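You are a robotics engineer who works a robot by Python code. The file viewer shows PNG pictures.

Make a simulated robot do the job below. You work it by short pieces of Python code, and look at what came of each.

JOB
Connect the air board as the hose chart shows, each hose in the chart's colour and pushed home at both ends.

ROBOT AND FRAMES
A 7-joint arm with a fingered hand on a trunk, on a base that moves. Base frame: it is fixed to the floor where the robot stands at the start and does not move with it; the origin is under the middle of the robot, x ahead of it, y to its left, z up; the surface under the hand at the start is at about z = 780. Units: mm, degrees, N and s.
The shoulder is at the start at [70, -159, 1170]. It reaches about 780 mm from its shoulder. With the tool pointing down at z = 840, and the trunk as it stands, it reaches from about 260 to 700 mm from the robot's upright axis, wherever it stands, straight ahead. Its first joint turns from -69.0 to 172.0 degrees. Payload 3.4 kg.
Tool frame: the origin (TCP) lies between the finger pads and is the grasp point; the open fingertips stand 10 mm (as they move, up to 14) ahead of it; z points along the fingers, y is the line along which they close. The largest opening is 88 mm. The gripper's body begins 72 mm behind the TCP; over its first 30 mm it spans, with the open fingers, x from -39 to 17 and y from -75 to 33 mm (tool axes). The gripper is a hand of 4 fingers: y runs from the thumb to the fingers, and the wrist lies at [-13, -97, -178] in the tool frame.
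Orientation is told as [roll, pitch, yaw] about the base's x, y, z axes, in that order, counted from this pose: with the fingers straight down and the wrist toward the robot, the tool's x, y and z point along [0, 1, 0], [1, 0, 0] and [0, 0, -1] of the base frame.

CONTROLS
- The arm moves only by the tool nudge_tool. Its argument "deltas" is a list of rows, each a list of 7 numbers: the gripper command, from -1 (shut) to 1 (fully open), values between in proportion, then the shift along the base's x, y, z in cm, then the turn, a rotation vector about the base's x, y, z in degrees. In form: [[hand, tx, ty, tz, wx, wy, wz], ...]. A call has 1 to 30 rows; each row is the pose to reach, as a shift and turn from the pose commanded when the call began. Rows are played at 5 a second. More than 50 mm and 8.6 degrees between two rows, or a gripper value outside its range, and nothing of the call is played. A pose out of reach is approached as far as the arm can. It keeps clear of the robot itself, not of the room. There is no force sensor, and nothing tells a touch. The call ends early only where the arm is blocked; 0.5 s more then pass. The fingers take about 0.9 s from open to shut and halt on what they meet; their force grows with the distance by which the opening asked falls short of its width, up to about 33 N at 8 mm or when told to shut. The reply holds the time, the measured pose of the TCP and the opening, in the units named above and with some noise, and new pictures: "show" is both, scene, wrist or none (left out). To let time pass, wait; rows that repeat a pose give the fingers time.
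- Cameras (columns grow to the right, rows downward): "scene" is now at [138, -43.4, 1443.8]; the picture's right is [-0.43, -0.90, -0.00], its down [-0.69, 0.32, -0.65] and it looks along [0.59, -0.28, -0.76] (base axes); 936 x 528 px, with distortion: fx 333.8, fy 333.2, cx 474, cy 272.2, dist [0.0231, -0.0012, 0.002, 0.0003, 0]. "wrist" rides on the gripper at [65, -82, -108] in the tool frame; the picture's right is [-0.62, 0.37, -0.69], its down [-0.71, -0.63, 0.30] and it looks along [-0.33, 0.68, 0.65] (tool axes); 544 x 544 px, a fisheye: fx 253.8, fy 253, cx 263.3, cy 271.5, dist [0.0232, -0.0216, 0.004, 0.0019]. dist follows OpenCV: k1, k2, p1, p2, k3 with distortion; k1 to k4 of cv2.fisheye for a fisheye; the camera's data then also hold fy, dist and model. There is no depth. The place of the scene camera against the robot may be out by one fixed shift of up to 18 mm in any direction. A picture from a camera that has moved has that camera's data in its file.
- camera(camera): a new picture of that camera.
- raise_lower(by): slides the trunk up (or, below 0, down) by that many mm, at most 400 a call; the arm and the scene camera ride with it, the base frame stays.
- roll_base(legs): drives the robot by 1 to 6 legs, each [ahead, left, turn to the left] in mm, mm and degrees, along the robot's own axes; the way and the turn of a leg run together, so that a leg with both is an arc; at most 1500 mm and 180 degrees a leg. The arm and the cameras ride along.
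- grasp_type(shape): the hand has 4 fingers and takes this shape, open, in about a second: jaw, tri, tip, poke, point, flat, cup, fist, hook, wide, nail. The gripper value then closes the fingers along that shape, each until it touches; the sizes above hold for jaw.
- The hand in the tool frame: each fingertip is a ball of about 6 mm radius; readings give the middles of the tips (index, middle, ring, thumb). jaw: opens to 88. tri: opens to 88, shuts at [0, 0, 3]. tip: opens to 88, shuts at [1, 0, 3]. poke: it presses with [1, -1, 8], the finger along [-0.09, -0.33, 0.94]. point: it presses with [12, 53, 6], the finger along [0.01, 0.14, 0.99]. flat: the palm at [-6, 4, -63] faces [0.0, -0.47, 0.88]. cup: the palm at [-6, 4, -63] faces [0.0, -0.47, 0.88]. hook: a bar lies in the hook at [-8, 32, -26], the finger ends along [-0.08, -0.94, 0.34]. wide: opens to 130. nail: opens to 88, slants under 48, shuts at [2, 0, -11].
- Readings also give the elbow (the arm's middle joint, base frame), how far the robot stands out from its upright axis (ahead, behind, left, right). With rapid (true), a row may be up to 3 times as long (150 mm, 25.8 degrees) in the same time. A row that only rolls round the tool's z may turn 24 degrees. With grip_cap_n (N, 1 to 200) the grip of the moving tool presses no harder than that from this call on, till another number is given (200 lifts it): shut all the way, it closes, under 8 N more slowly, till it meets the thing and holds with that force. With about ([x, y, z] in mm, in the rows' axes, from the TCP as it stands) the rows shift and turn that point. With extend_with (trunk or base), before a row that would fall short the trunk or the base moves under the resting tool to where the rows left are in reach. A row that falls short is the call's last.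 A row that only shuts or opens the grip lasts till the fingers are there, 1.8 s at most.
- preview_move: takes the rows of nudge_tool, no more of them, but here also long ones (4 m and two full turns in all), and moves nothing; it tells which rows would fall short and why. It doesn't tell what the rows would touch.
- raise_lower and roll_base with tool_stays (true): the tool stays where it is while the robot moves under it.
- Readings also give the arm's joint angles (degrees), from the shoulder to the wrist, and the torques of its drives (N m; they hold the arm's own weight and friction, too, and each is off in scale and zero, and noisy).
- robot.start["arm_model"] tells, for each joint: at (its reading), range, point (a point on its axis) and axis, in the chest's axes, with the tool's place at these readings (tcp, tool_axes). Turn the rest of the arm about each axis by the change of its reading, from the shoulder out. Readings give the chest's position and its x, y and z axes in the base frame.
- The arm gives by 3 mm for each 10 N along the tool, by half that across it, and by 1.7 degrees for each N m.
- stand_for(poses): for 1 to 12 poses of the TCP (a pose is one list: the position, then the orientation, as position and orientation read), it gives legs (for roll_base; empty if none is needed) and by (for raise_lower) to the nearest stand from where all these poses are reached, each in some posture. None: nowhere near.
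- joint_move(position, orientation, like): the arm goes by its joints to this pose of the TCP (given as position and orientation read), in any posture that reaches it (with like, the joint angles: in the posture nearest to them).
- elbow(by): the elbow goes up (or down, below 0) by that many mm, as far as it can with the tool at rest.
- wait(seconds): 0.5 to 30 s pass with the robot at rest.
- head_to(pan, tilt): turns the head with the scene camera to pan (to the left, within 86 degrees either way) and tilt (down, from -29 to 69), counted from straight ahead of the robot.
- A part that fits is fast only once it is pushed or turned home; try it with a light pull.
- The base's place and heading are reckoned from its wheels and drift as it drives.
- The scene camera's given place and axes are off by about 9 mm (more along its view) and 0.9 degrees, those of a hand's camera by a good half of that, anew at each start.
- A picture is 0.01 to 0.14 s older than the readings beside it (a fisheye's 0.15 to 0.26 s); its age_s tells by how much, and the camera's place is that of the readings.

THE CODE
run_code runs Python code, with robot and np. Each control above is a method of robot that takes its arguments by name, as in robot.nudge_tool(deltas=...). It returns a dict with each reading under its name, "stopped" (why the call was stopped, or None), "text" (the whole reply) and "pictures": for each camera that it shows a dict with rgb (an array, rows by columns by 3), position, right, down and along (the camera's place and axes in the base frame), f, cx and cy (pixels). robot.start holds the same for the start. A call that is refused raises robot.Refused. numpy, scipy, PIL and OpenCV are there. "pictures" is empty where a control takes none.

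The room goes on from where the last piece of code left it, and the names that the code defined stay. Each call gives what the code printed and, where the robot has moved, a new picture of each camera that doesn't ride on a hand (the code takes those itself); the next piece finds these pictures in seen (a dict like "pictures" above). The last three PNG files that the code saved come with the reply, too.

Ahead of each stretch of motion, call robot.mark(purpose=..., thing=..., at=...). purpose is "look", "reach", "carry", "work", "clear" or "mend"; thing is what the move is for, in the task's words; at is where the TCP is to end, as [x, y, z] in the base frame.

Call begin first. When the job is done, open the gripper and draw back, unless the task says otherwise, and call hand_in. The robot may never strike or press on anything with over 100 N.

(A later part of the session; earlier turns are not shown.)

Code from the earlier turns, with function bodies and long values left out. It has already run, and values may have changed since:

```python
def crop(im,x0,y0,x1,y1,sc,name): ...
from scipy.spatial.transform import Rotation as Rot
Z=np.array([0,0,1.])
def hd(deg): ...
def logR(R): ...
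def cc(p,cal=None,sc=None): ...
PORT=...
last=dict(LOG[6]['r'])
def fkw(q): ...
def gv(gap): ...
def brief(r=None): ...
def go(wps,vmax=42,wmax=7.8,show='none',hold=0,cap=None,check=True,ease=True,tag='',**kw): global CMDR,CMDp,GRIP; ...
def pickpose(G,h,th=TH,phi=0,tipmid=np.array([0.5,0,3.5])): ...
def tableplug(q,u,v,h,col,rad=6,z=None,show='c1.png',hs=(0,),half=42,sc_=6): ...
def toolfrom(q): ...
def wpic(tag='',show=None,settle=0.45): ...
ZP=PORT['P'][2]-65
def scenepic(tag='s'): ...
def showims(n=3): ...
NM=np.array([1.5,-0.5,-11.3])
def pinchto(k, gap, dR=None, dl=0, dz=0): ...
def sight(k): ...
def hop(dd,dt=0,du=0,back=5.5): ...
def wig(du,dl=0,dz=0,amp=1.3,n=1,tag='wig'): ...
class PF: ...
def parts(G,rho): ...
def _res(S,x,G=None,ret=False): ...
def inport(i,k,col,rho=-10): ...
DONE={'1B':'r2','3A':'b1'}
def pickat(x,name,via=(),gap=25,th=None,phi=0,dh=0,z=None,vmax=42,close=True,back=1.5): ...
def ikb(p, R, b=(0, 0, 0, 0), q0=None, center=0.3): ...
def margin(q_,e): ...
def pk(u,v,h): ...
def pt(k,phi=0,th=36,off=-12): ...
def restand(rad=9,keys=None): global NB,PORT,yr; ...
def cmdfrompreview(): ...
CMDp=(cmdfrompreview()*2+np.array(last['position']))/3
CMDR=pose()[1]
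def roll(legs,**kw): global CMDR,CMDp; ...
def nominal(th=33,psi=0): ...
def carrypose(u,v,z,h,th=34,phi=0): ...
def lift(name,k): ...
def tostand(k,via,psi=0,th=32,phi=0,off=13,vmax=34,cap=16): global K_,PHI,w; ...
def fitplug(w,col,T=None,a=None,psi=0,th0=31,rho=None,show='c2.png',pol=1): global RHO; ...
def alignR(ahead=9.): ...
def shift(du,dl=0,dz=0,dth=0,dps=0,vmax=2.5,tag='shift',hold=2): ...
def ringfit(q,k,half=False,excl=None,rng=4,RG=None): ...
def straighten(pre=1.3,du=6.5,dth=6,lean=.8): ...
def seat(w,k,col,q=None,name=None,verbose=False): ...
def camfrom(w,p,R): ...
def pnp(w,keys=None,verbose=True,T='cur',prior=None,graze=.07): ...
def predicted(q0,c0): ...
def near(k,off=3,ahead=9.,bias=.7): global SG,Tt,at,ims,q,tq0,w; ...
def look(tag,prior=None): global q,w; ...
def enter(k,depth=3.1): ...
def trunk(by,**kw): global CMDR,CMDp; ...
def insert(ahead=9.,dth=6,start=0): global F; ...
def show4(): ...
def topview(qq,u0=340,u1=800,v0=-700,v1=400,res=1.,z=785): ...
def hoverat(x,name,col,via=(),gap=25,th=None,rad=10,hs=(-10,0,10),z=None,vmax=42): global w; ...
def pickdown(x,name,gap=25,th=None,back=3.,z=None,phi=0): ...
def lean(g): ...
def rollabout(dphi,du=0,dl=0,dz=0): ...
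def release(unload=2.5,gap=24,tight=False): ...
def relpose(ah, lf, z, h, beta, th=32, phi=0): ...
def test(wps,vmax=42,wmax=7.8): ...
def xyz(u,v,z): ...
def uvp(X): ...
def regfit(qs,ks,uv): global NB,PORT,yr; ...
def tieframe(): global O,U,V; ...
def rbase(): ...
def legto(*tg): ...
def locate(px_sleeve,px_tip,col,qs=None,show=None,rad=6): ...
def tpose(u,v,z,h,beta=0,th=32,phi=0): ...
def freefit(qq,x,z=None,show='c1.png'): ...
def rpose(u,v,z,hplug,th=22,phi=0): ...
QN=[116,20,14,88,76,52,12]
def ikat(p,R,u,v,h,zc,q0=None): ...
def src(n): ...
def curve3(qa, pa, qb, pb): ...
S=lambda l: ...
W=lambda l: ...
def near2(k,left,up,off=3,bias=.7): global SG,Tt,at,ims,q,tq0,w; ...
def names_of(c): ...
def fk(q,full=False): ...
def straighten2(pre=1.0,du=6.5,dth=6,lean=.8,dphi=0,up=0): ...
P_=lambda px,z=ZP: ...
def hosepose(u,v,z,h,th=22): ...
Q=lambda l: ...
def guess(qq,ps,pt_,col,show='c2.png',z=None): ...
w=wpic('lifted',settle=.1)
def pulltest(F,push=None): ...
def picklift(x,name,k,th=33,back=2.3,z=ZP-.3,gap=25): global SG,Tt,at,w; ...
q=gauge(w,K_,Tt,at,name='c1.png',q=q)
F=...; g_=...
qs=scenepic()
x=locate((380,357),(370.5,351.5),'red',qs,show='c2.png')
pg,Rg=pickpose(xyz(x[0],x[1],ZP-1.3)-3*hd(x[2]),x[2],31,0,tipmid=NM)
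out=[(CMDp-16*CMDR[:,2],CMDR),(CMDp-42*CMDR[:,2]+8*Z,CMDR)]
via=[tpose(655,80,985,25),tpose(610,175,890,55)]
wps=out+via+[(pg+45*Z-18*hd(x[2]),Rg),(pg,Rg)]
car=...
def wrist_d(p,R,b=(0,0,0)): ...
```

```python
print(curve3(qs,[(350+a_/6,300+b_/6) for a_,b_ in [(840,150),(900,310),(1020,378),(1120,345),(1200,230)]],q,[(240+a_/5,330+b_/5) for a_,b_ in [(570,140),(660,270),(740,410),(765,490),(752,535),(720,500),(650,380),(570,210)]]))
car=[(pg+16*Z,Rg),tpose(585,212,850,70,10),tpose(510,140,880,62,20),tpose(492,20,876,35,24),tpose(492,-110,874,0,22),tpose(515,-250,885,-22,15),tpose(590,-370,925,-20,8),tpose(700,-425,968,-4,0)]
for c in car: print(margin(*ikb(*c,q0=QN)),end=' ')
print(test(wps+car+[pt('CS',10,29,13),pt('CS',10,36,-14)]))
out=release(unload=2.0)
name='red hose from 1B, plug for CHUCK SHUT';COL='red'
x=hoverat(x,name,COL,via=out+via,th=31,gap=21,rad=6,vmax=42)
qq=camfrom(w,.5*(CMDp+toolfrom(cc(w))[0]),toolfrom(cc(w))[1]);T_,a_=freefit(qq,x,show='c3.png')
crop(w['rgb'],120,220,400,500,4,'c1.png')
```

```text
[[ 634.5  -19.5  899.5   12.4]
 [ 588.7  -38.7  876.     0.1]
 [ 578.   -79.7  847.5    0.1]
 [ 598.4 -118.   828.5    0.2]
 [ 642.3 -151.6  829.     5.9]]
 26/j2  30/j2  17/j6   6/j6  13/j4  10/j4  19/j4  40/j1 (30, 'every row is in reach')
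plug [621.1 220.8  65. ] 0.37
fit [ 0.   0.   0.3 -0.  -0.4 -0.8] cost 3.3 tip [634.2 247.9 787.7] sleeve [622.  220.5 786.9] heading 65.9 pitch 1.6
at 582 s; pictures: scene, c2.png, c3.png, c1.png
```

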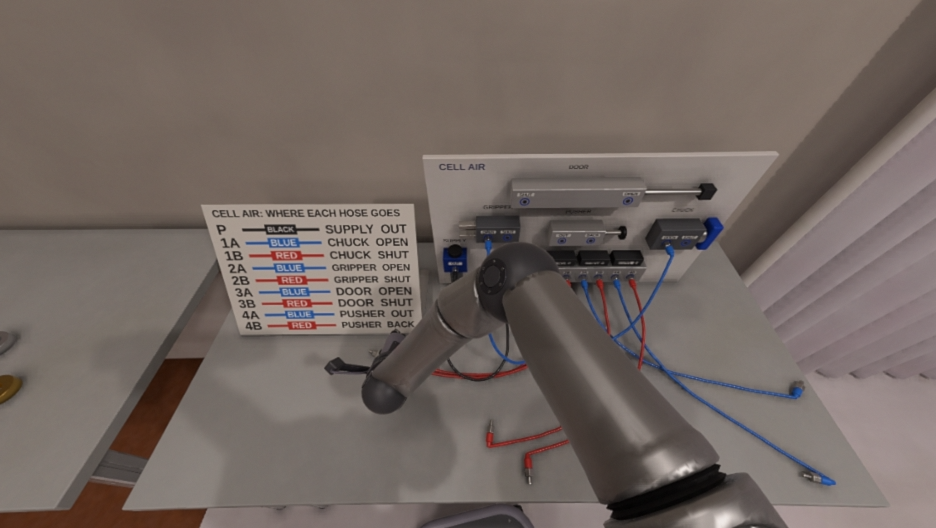

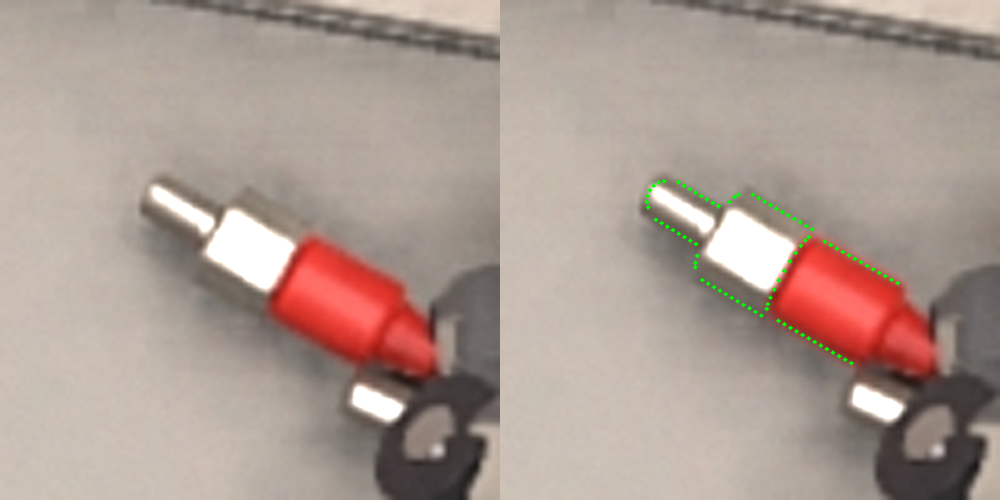

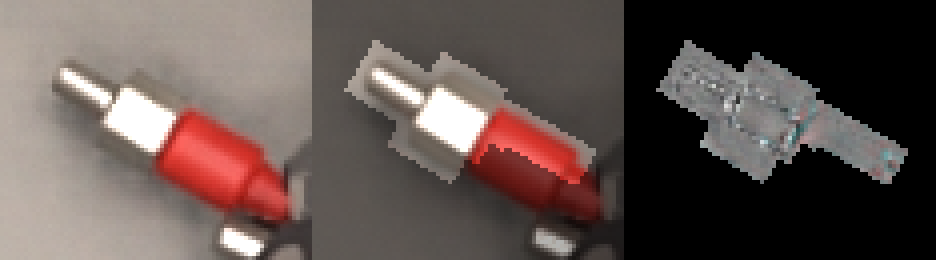

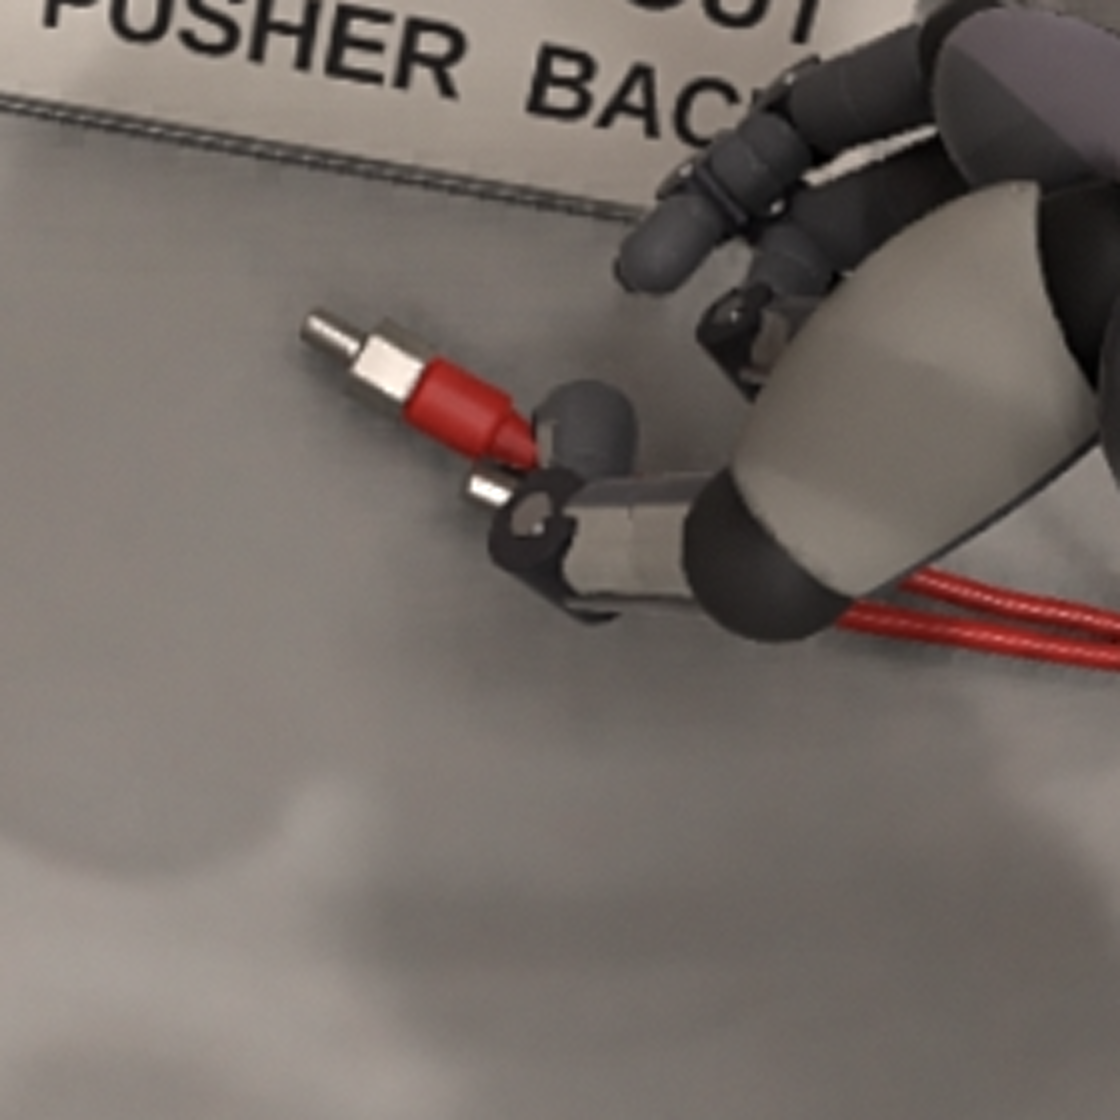

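```python
x=np.array([621.5,220.7,65.5])
ok=picklift(x,name,'CS',th=30,back=1.6,z=ZP-.2,gap=21);print(ok)
crop(w['rgb'],120,220,400,500,4,'c1.png')
```

```text
lag [-0.4 -1.1 -0.3]
gripped 8.0 [2.7, 8.7, -9.9] [1.3, -14.1, -11.2]
lifted fg 7.9
fit [  0.3   0.3  -0.4  -3.7   5.5 -23.6] cost 4.3 | depth by y 2.1 by z 1.5 -> 0.6 | T [27.3 -0.8  1.5] G [  3.   -3.9 -12.9] s 28.4 th 30.7 psi 6.3
True
at 587 s; pictures: scene, c2.png, c1.png
```

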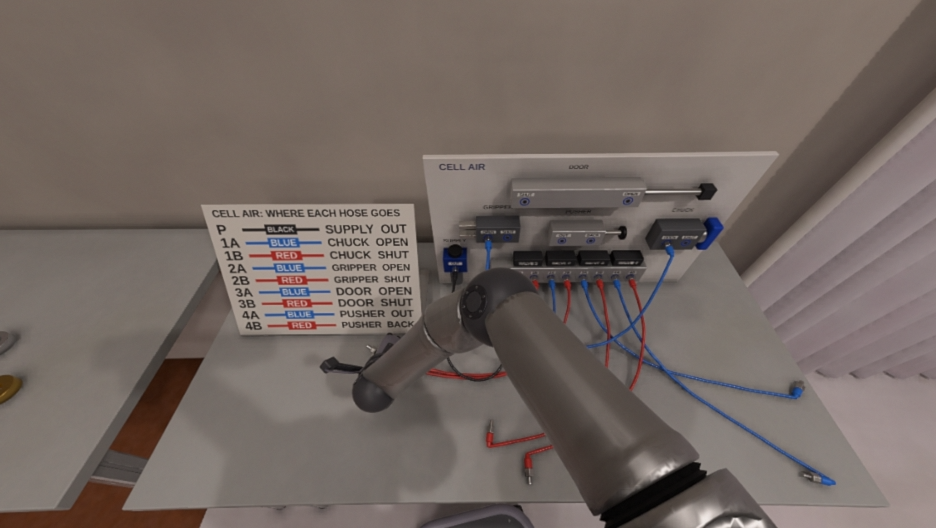

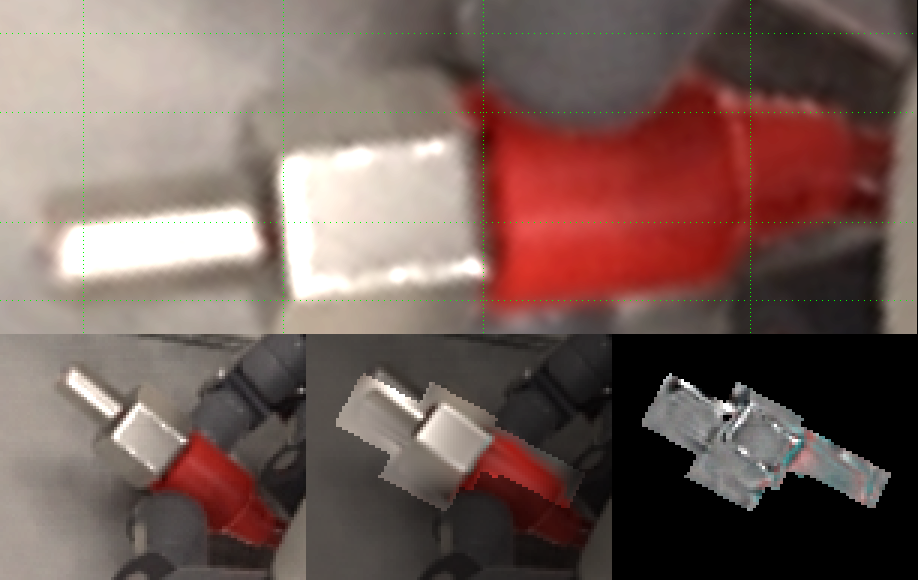

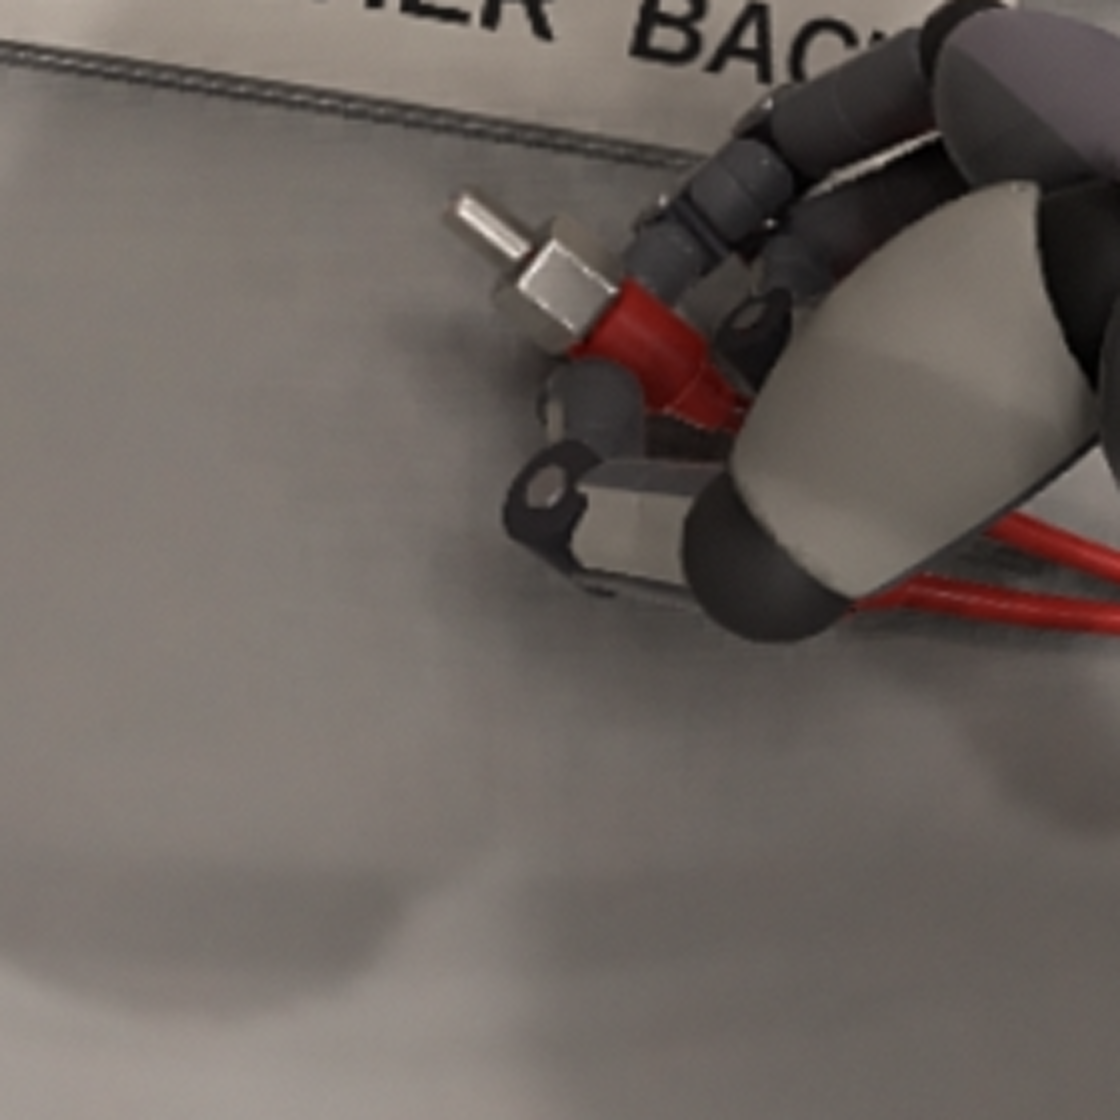

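```python
Tt,at,SG=fitplug(w,COL,psi=0,th0=12,show=None)
car=[tpose(590,215,858,70,10),tpose(512,140,882,62,20),tpose(492,20,876,35,24),tpose(492,-110,874,0,22),tpose(512,-240,885,-20,16)]
go(car,vmax=32,wmax=7,cap=15,hold=1);brief()
w=wpic('r2 sweep',settle=.1);crop(w['rgb'],0,0,544,544,2,'c1.png')
qs=scenepic();crop(qs['rgb'],340,260,700,500,4,'c2.png')
```

```text
fit [ 1.9 -0.   2.  -1.3 -3.2  1.2] cost 3.7 | depth by y -2.7 by z -0.8 -> -2.3 | T [33.5 -3.3 -8.4] G [  3.4  -2.7 -13.3] s 30.4 th 9.2 psi -1.1
t 591.4 stopped None uvz [ 513.8 -249.6  874.6] ori [47.8, 0.0, -125.3] gap 0.1 q [104.9, 13.6, 6.4, 134.3, 59.4, 80.0, 84.6]
at 592 s; pictures: scene, c1.png, c2.png
```

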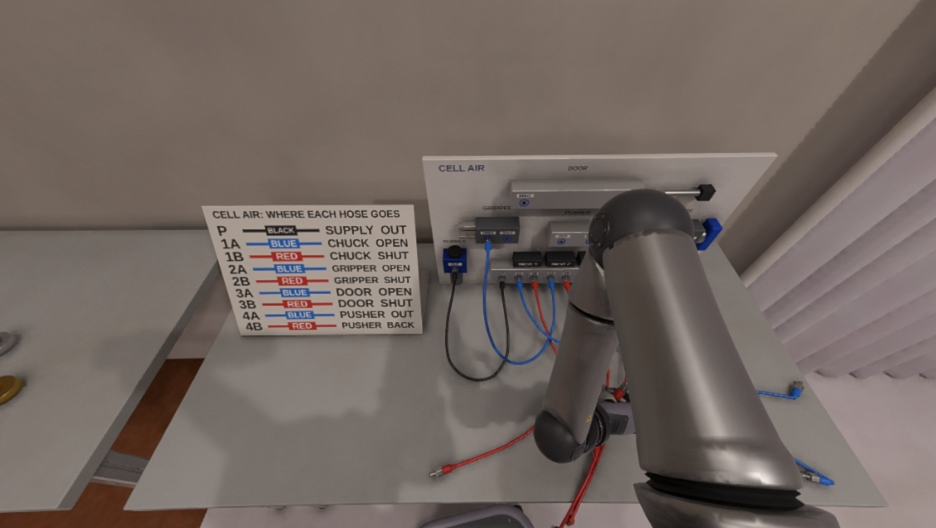

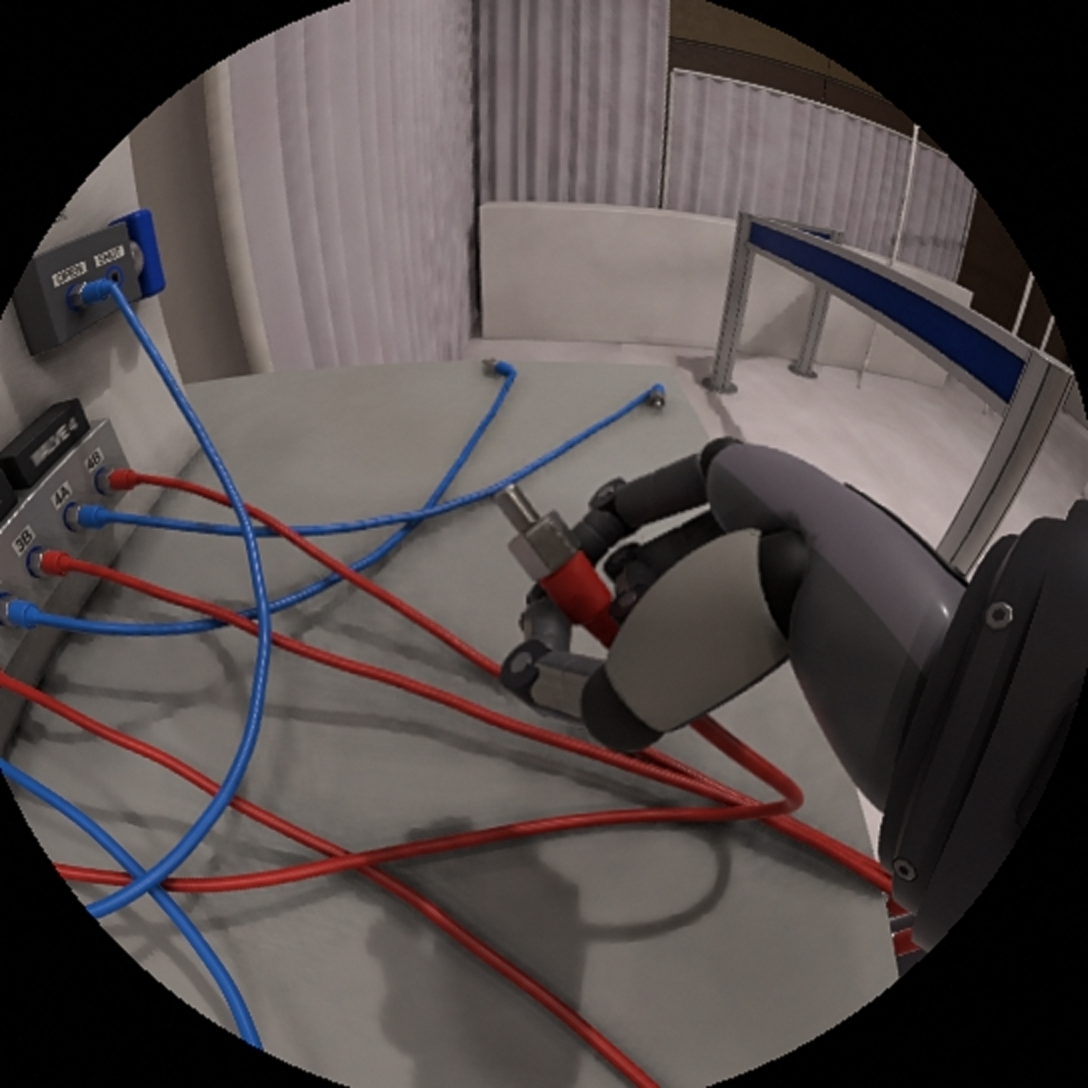

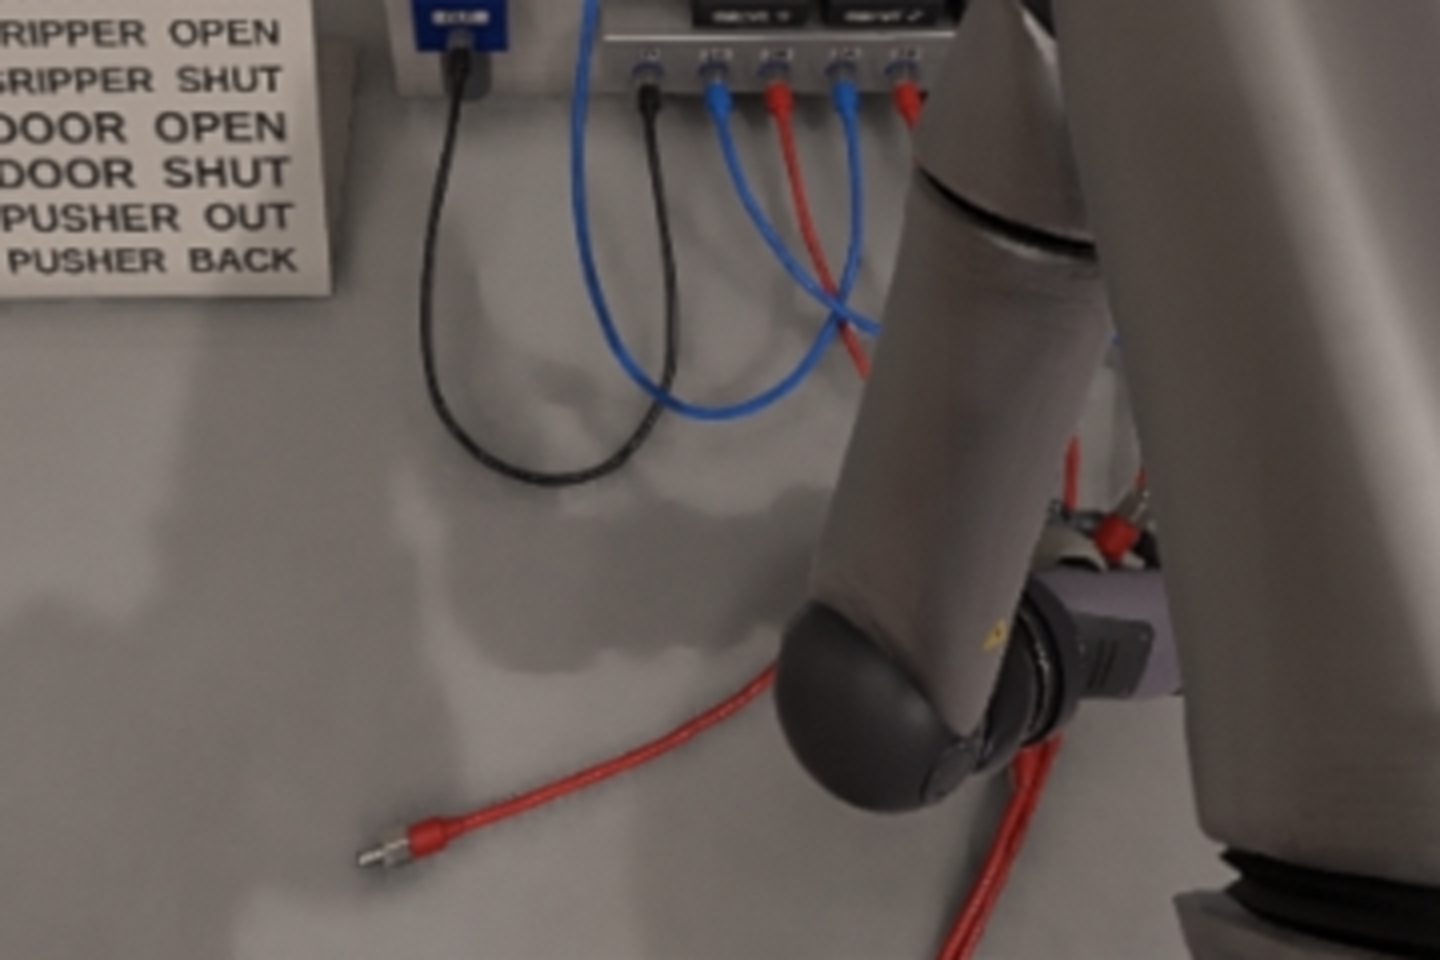

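```python
print(last['fingertips'])
crop(w['rgb'],220,220,360,380,7,'c1.png')
for th0,ps in ((-10,10),(-20,5),(0,15)):
    fitplug(w,COL,psi=ps,th0=th0,show=None)
wps=[tpose(485,-340,865,-45,10),tpose(455,-415,815,-68,0,th=26),pickpose(xyz(450,-425,ZP-.3),-70,26,0,tipmid=NM)]
print(test(wps,30))
```

```text
[[5.1, 2.4, -12.0], [-6.9, -2.2, -50.6], [-20.3, -3.2, -55.5], [3.4, -7.7, -12.6]]
fit [ 0.9 -0.4 -0.6  2.2  1.5 11.1] cost 4.6 | depth by y 0.4 by z 14.9 -> -0.4 | T [ 37.9   2.8 -24.8] G [  1.9  -3.5 -20.9] s 36.8 th -6.1 psi 9.9
fit [ 0.2 -0.7 -3.7  2.4 13.3 16.1] cost 4.5 | depth by y 7.1 by z 20.5 -> 3.5 | T [ 36.4   3.5 -23.8] G [  1.5  -5.3 -22.4] s 36.0 th -2.3 psi 14.1
fit [ 0.7 -0.6 -2.3  3.9  1.6 13.8] cost 4.3 | depth by y 1.6 by z 16.6 -> 0.3 | T [ 37.4   4.7 -22.6] G [  2.6  -3.8 -22.3] s 35.8 th -0.5 psi 13.8
(9, 'every row is in reach')
at 595 s; pictures: scene, c1.png
```

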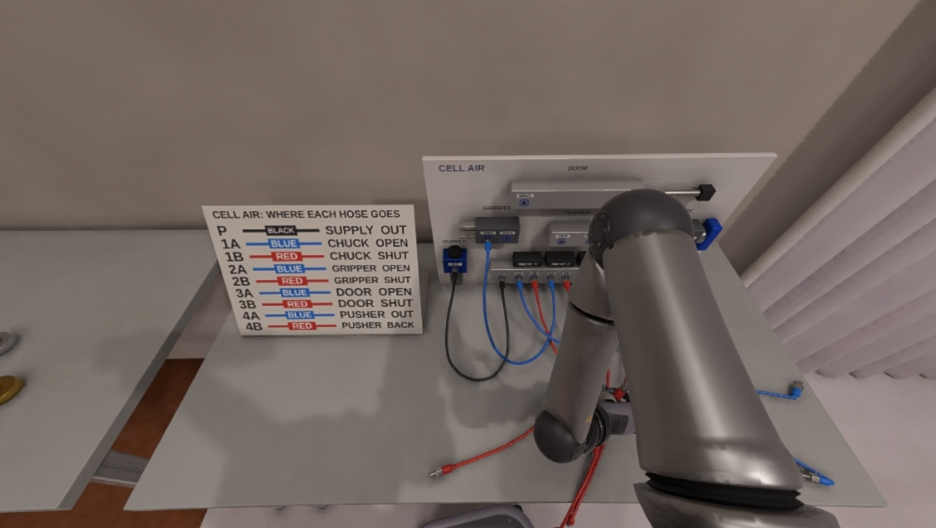

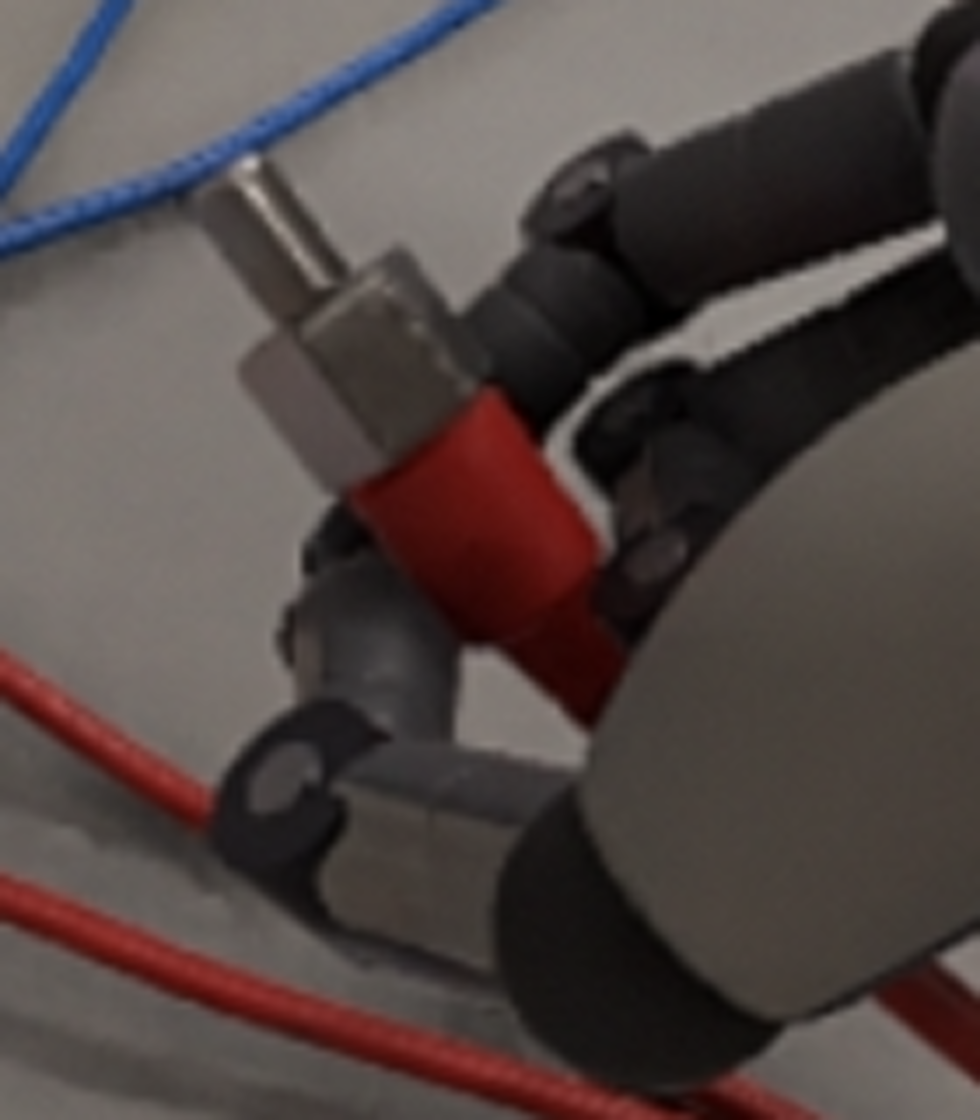

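```python
wps=[tpose(485,-340,865,-45,10),tpose(452,-415,815,-70,0,th=26),pickpose(xyz(445,-428,ZP+.5),-75,26,0,tipmid=NM)]
robot.mark(purpose='mend',thing='re-pinch the plug of the red hose from 1B',at=list(wps[-1][0]))
go(wps,vmax=24,wmax=7,hold=2);brief()
w=wpic('r2 down',settle=.1);crop(w['rgb'],0,0,544,544,2,'c1.png')
```

```text
t 598.1 stopped None uvz [ 442.2 -436.7  778.9] ori [26.0, 0.0, 179.9] gap 0.1 q [105.1, 51.3, -6.1, 99.6, 94.3, 49.8, 40.0]
at 598 s; pictures: scene, c1.png
```

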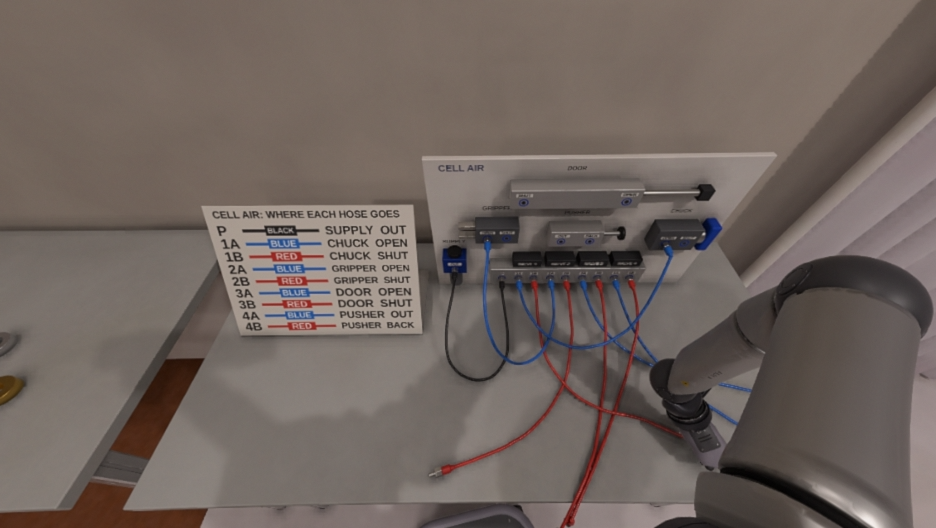

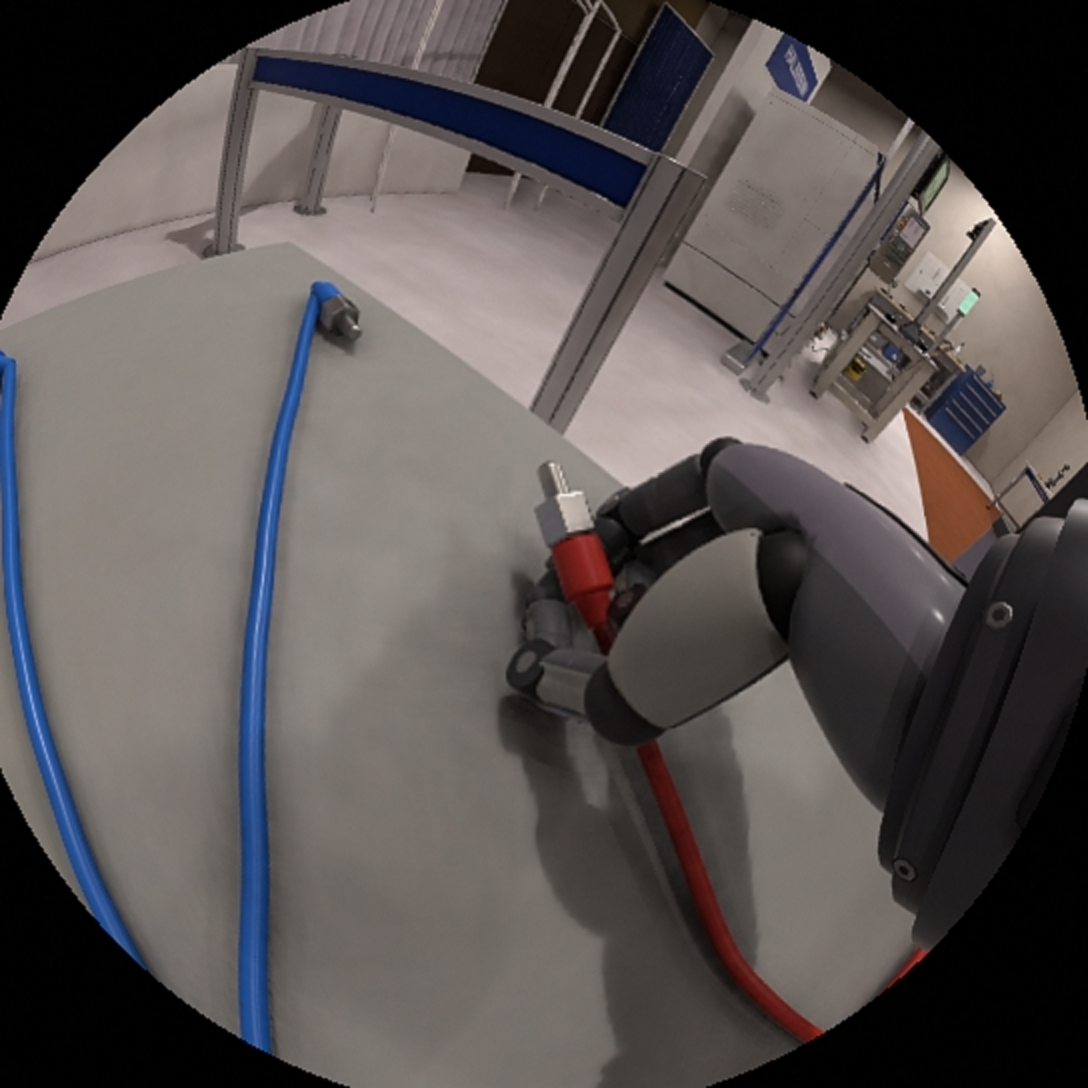

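```python
go([pickpose(xyz(443,-433,ZP+.3),-92,26,0,tipmid=NM)+(-1,)],vmax=10,wmax=7)
go([(CMDp,CMDR,gv(27))],hold=2)
w=wpic('r2 dropped',settle=.2);crop(w['rgb'],120,160,400,440,4,'c1.png')
```

```text
at 601 s; pictures: scene, c1.png
```

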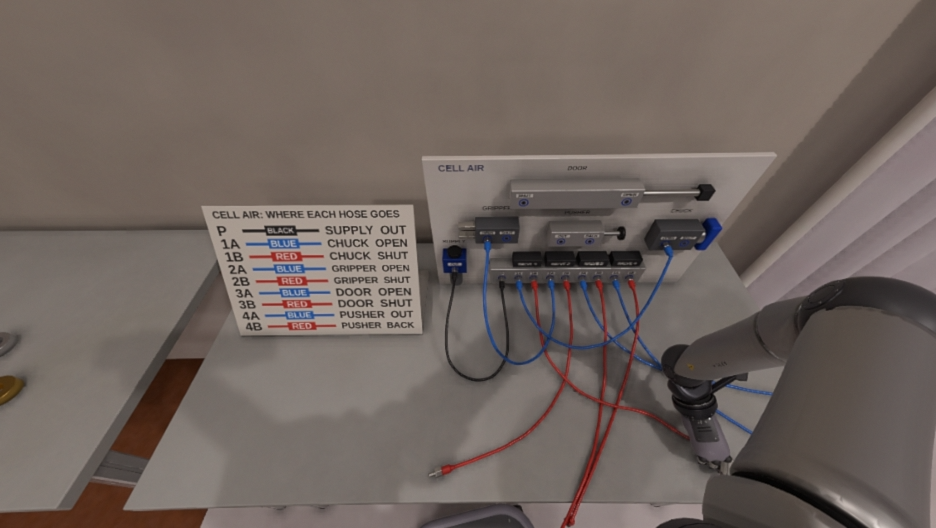

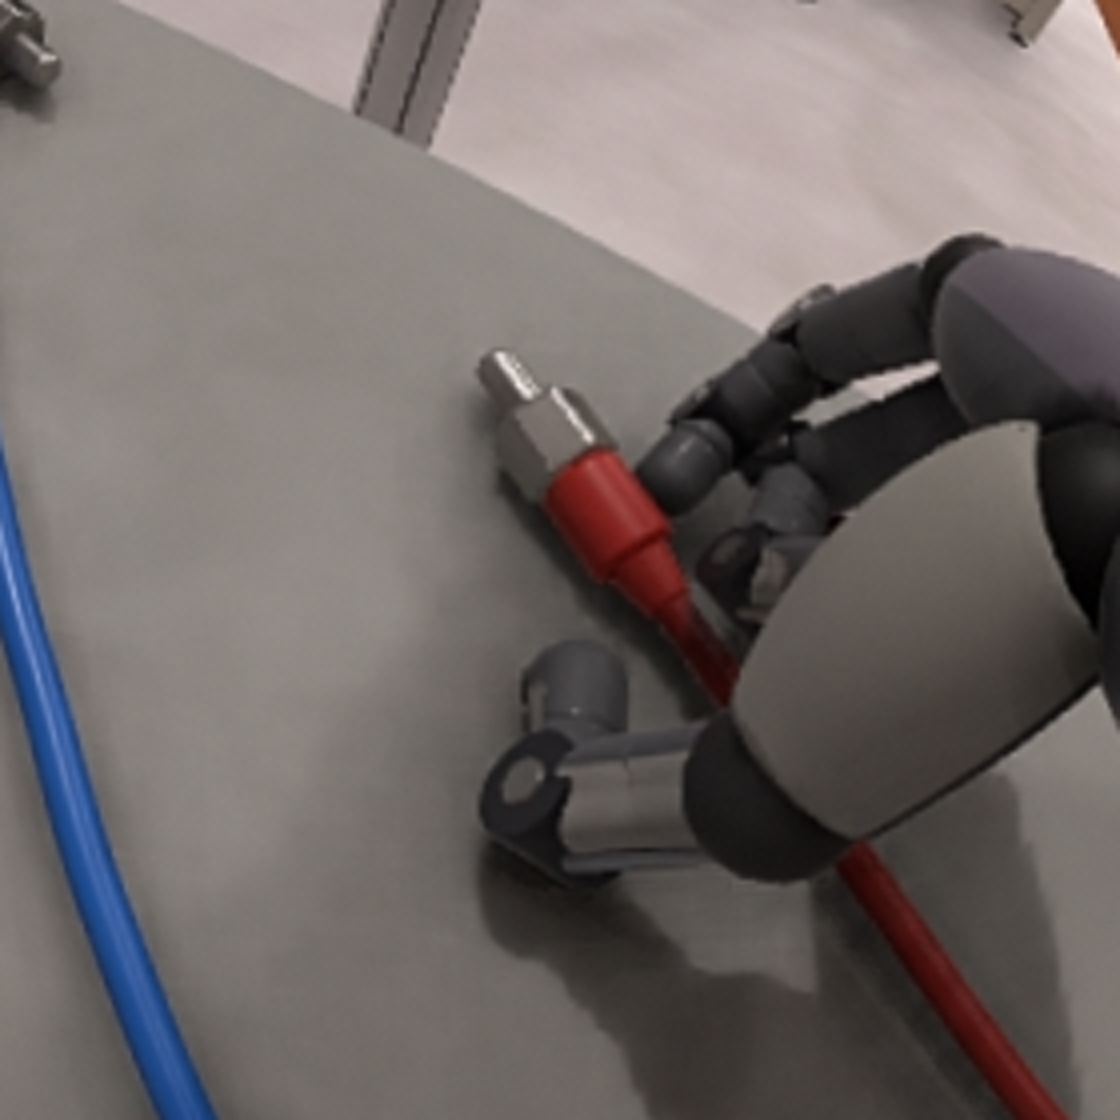

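```python
qq=camfrom(w,.5*(CMDp+toolfrom(cc(w))[0]),toolfrom(cc(w))[1])
x=guess(qq,(120+610/4,160+515/4),(120+492/4,160+355/4),'red');T_,a_=freefit(qq,x,show='c3.png')
pg,Rg=pickpose(xyz(x[0],x[1],ZP+.2)-2.5*hd(x[2]),x[2]+8,29,0,tipmid=NM)
print(test([(pg,Rg)]),uvp(CMDp+CMDR@NM))
```

```text
plug [ 431.7 -440.2 -124.7] 0.32
fit [ 0.  -0.   0.1  0.   0.2 -0.5] cost 4.2 tip [ 413.7 -465.5  787.6] sleeve [ 429.7 -440.1  786.2] heading -122.2 pitch 2.6
(4, 'every row is in reach') [ 443.  -433.   788.7]
at 601 s; pictures: scene, c2.png, c3.png
```

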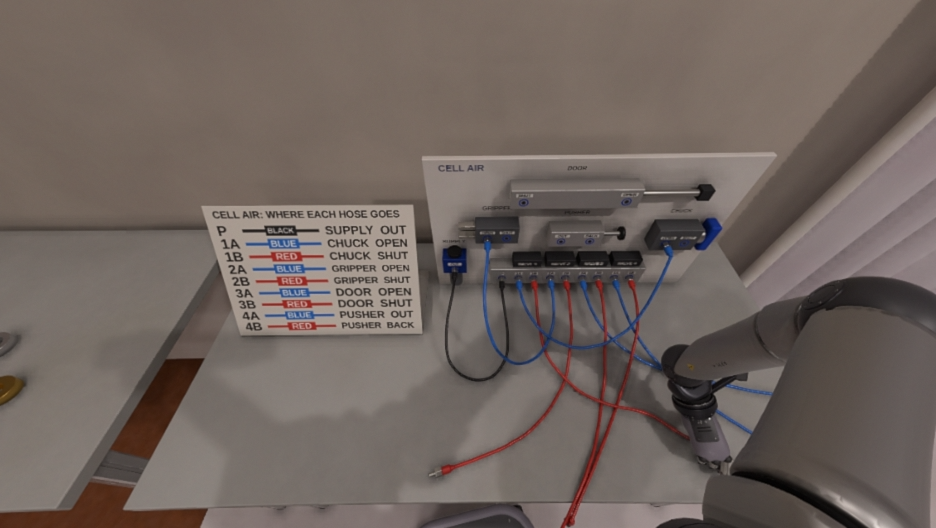

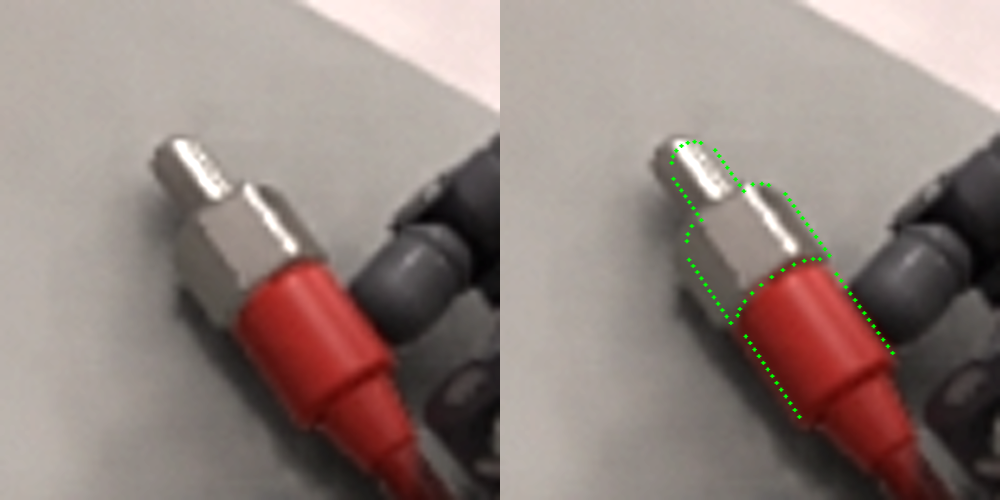

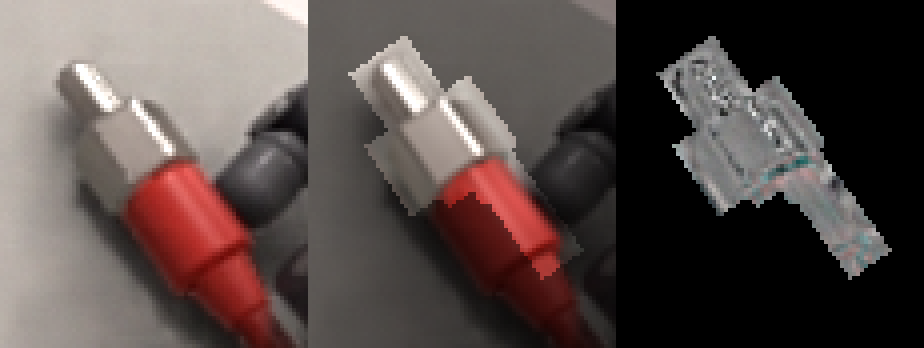

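```python
x=np.array([430.5,-440.3,-123.])
pg,Rg=pickpose(xyz(x[0],x[1],ZP-1.0)-2.3*hd(x[2]),x[2]+4,29,0,tipmid=NM)
go([(.5*(CMDp+pg)+1.5*Z,Rot.from_rotvec(.5*logR(Rg@CMDR.T)).as_matrix()@CMDR),(pg,Rg,gv(23))],vmax=8,wmax=7,hold=2)
w=wpic('r2 regrip',settle=.1);qq=camfrom(w,.5*(CMDp+toolfrom(cc(w))[0]),toolfrom(cc(w))[1])
x2,s_=tableplug(qq,*x,'red',rad=8,hs=(-8,0,8),show='c2.png',half=50,sc_=5);print(x2,s_)
crop(w['rgb'],160,200,360,400,5,'c1.png')
```

```text
[ 432.9 -439.9 -127.5] 0.3
at 603 s; pictures: scene, c2.png, c1.png
```

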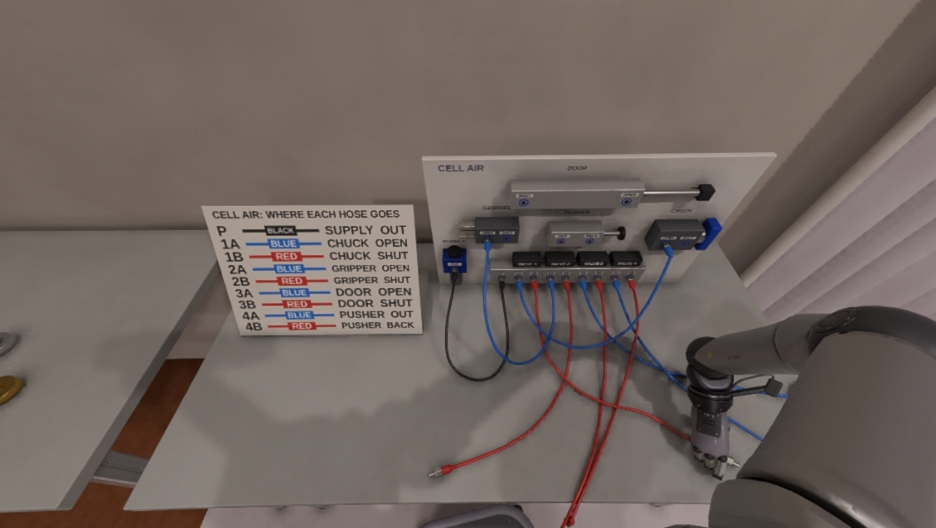

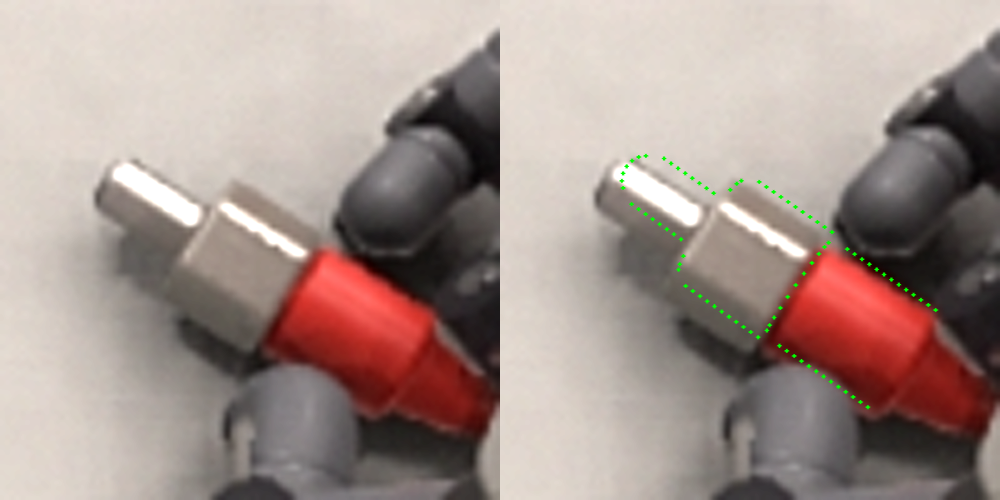

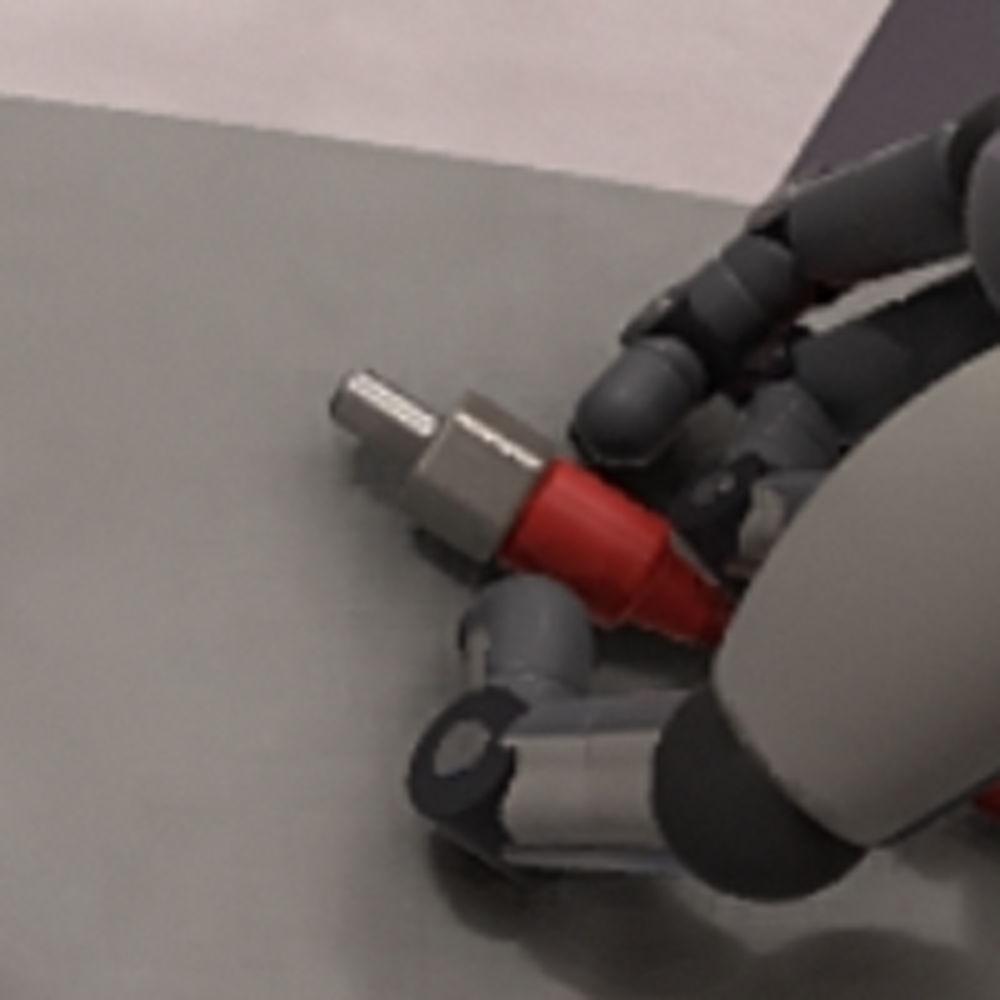

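```python
go([(CMDp-1.3*hd(-123),CMDR,gv(21))],vmax=4)
go([(CMDp,CMDR,-1)],hold=2,cap=8);print('gripped',last['finger_gap'],last['fingertips'][0],last['fingertips'][3])
robot.mark(purpose='carry',thing=name,at=list(PORT['CS']-19*NB))
go([(CMDp+16*Z,CMDR)],vmax=8,ease=False,cap=13);print('lifted fg',last['finger_gap'])
w=wpic('lifted',settle=.1)
def bestfit(w,col,guesses=((8,0),(18,0),(28,0))):
    import io,contextlib,re
    out=[]
    for th0,ps in guesses:
        f=io.StringIO()
        with contextlib.redirect_stdout(f): r=fitplug(w,col,psi=ps,th0=th0,show=None)
        c=float(re.search(r'cost ([\d.]+)',f.getvalue()).group(1));out.append((c,th0,ps));print(th0,ps,f.getvalue().strip())
    c,th0,ps=min(out)
    return fitplug(w,col,psi=ps,th0=th0)
Tt,at,SG=bestfit(w,COL)
```

```text
gripped 7.1 [2.5, 7.8, -10.8] [1.9, -13.6, -12.3]
lifted fg 6.4
8 0 fit [ 1.1 -0.1 -2.8  1.3 -4.  -0.1] cost 5.1 | depth by y 2.1 by z 2.0 -> 0.6 | T [26.3 -5.2  1.3] G [  3.   -3.6 -13.3] s 27.6 th 32.3 psi -3.5
18 0 fit [ -0.1   0.3  -0.4  -0.8 -10.1  -0.5] cost 4.0 | depth by y -0.8 by z -0.9 -> -1.2 | T [30.1 -6.   2.8] G [  2.7  -2.9 -12.5] s 31.5 th 29.3 psi -5.6
28 0 fit [ -0.1   0.3  -0.7  -0.7 -10.6   0. ] cost 4.0 | depth by y -0.6 by z -0.6 -> -1.0 | T [30.2 -6.2  2.5] G [  2.8  -2.9 -12.6] s 31.6 th 28.9 psi -6.0
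fit [ -0.1   0.3  -0.4  -0.8 -10.1  -0.5] cost 4.0 | depth by y -0.8 by z -0.9 -> -1.2 | T [30.1 -6.   2.8] G [  2.7  -2.9 -12.5] s 31.5 th 29.3 psi -5.6
at 606 s; pictures: scene, c2.png
```

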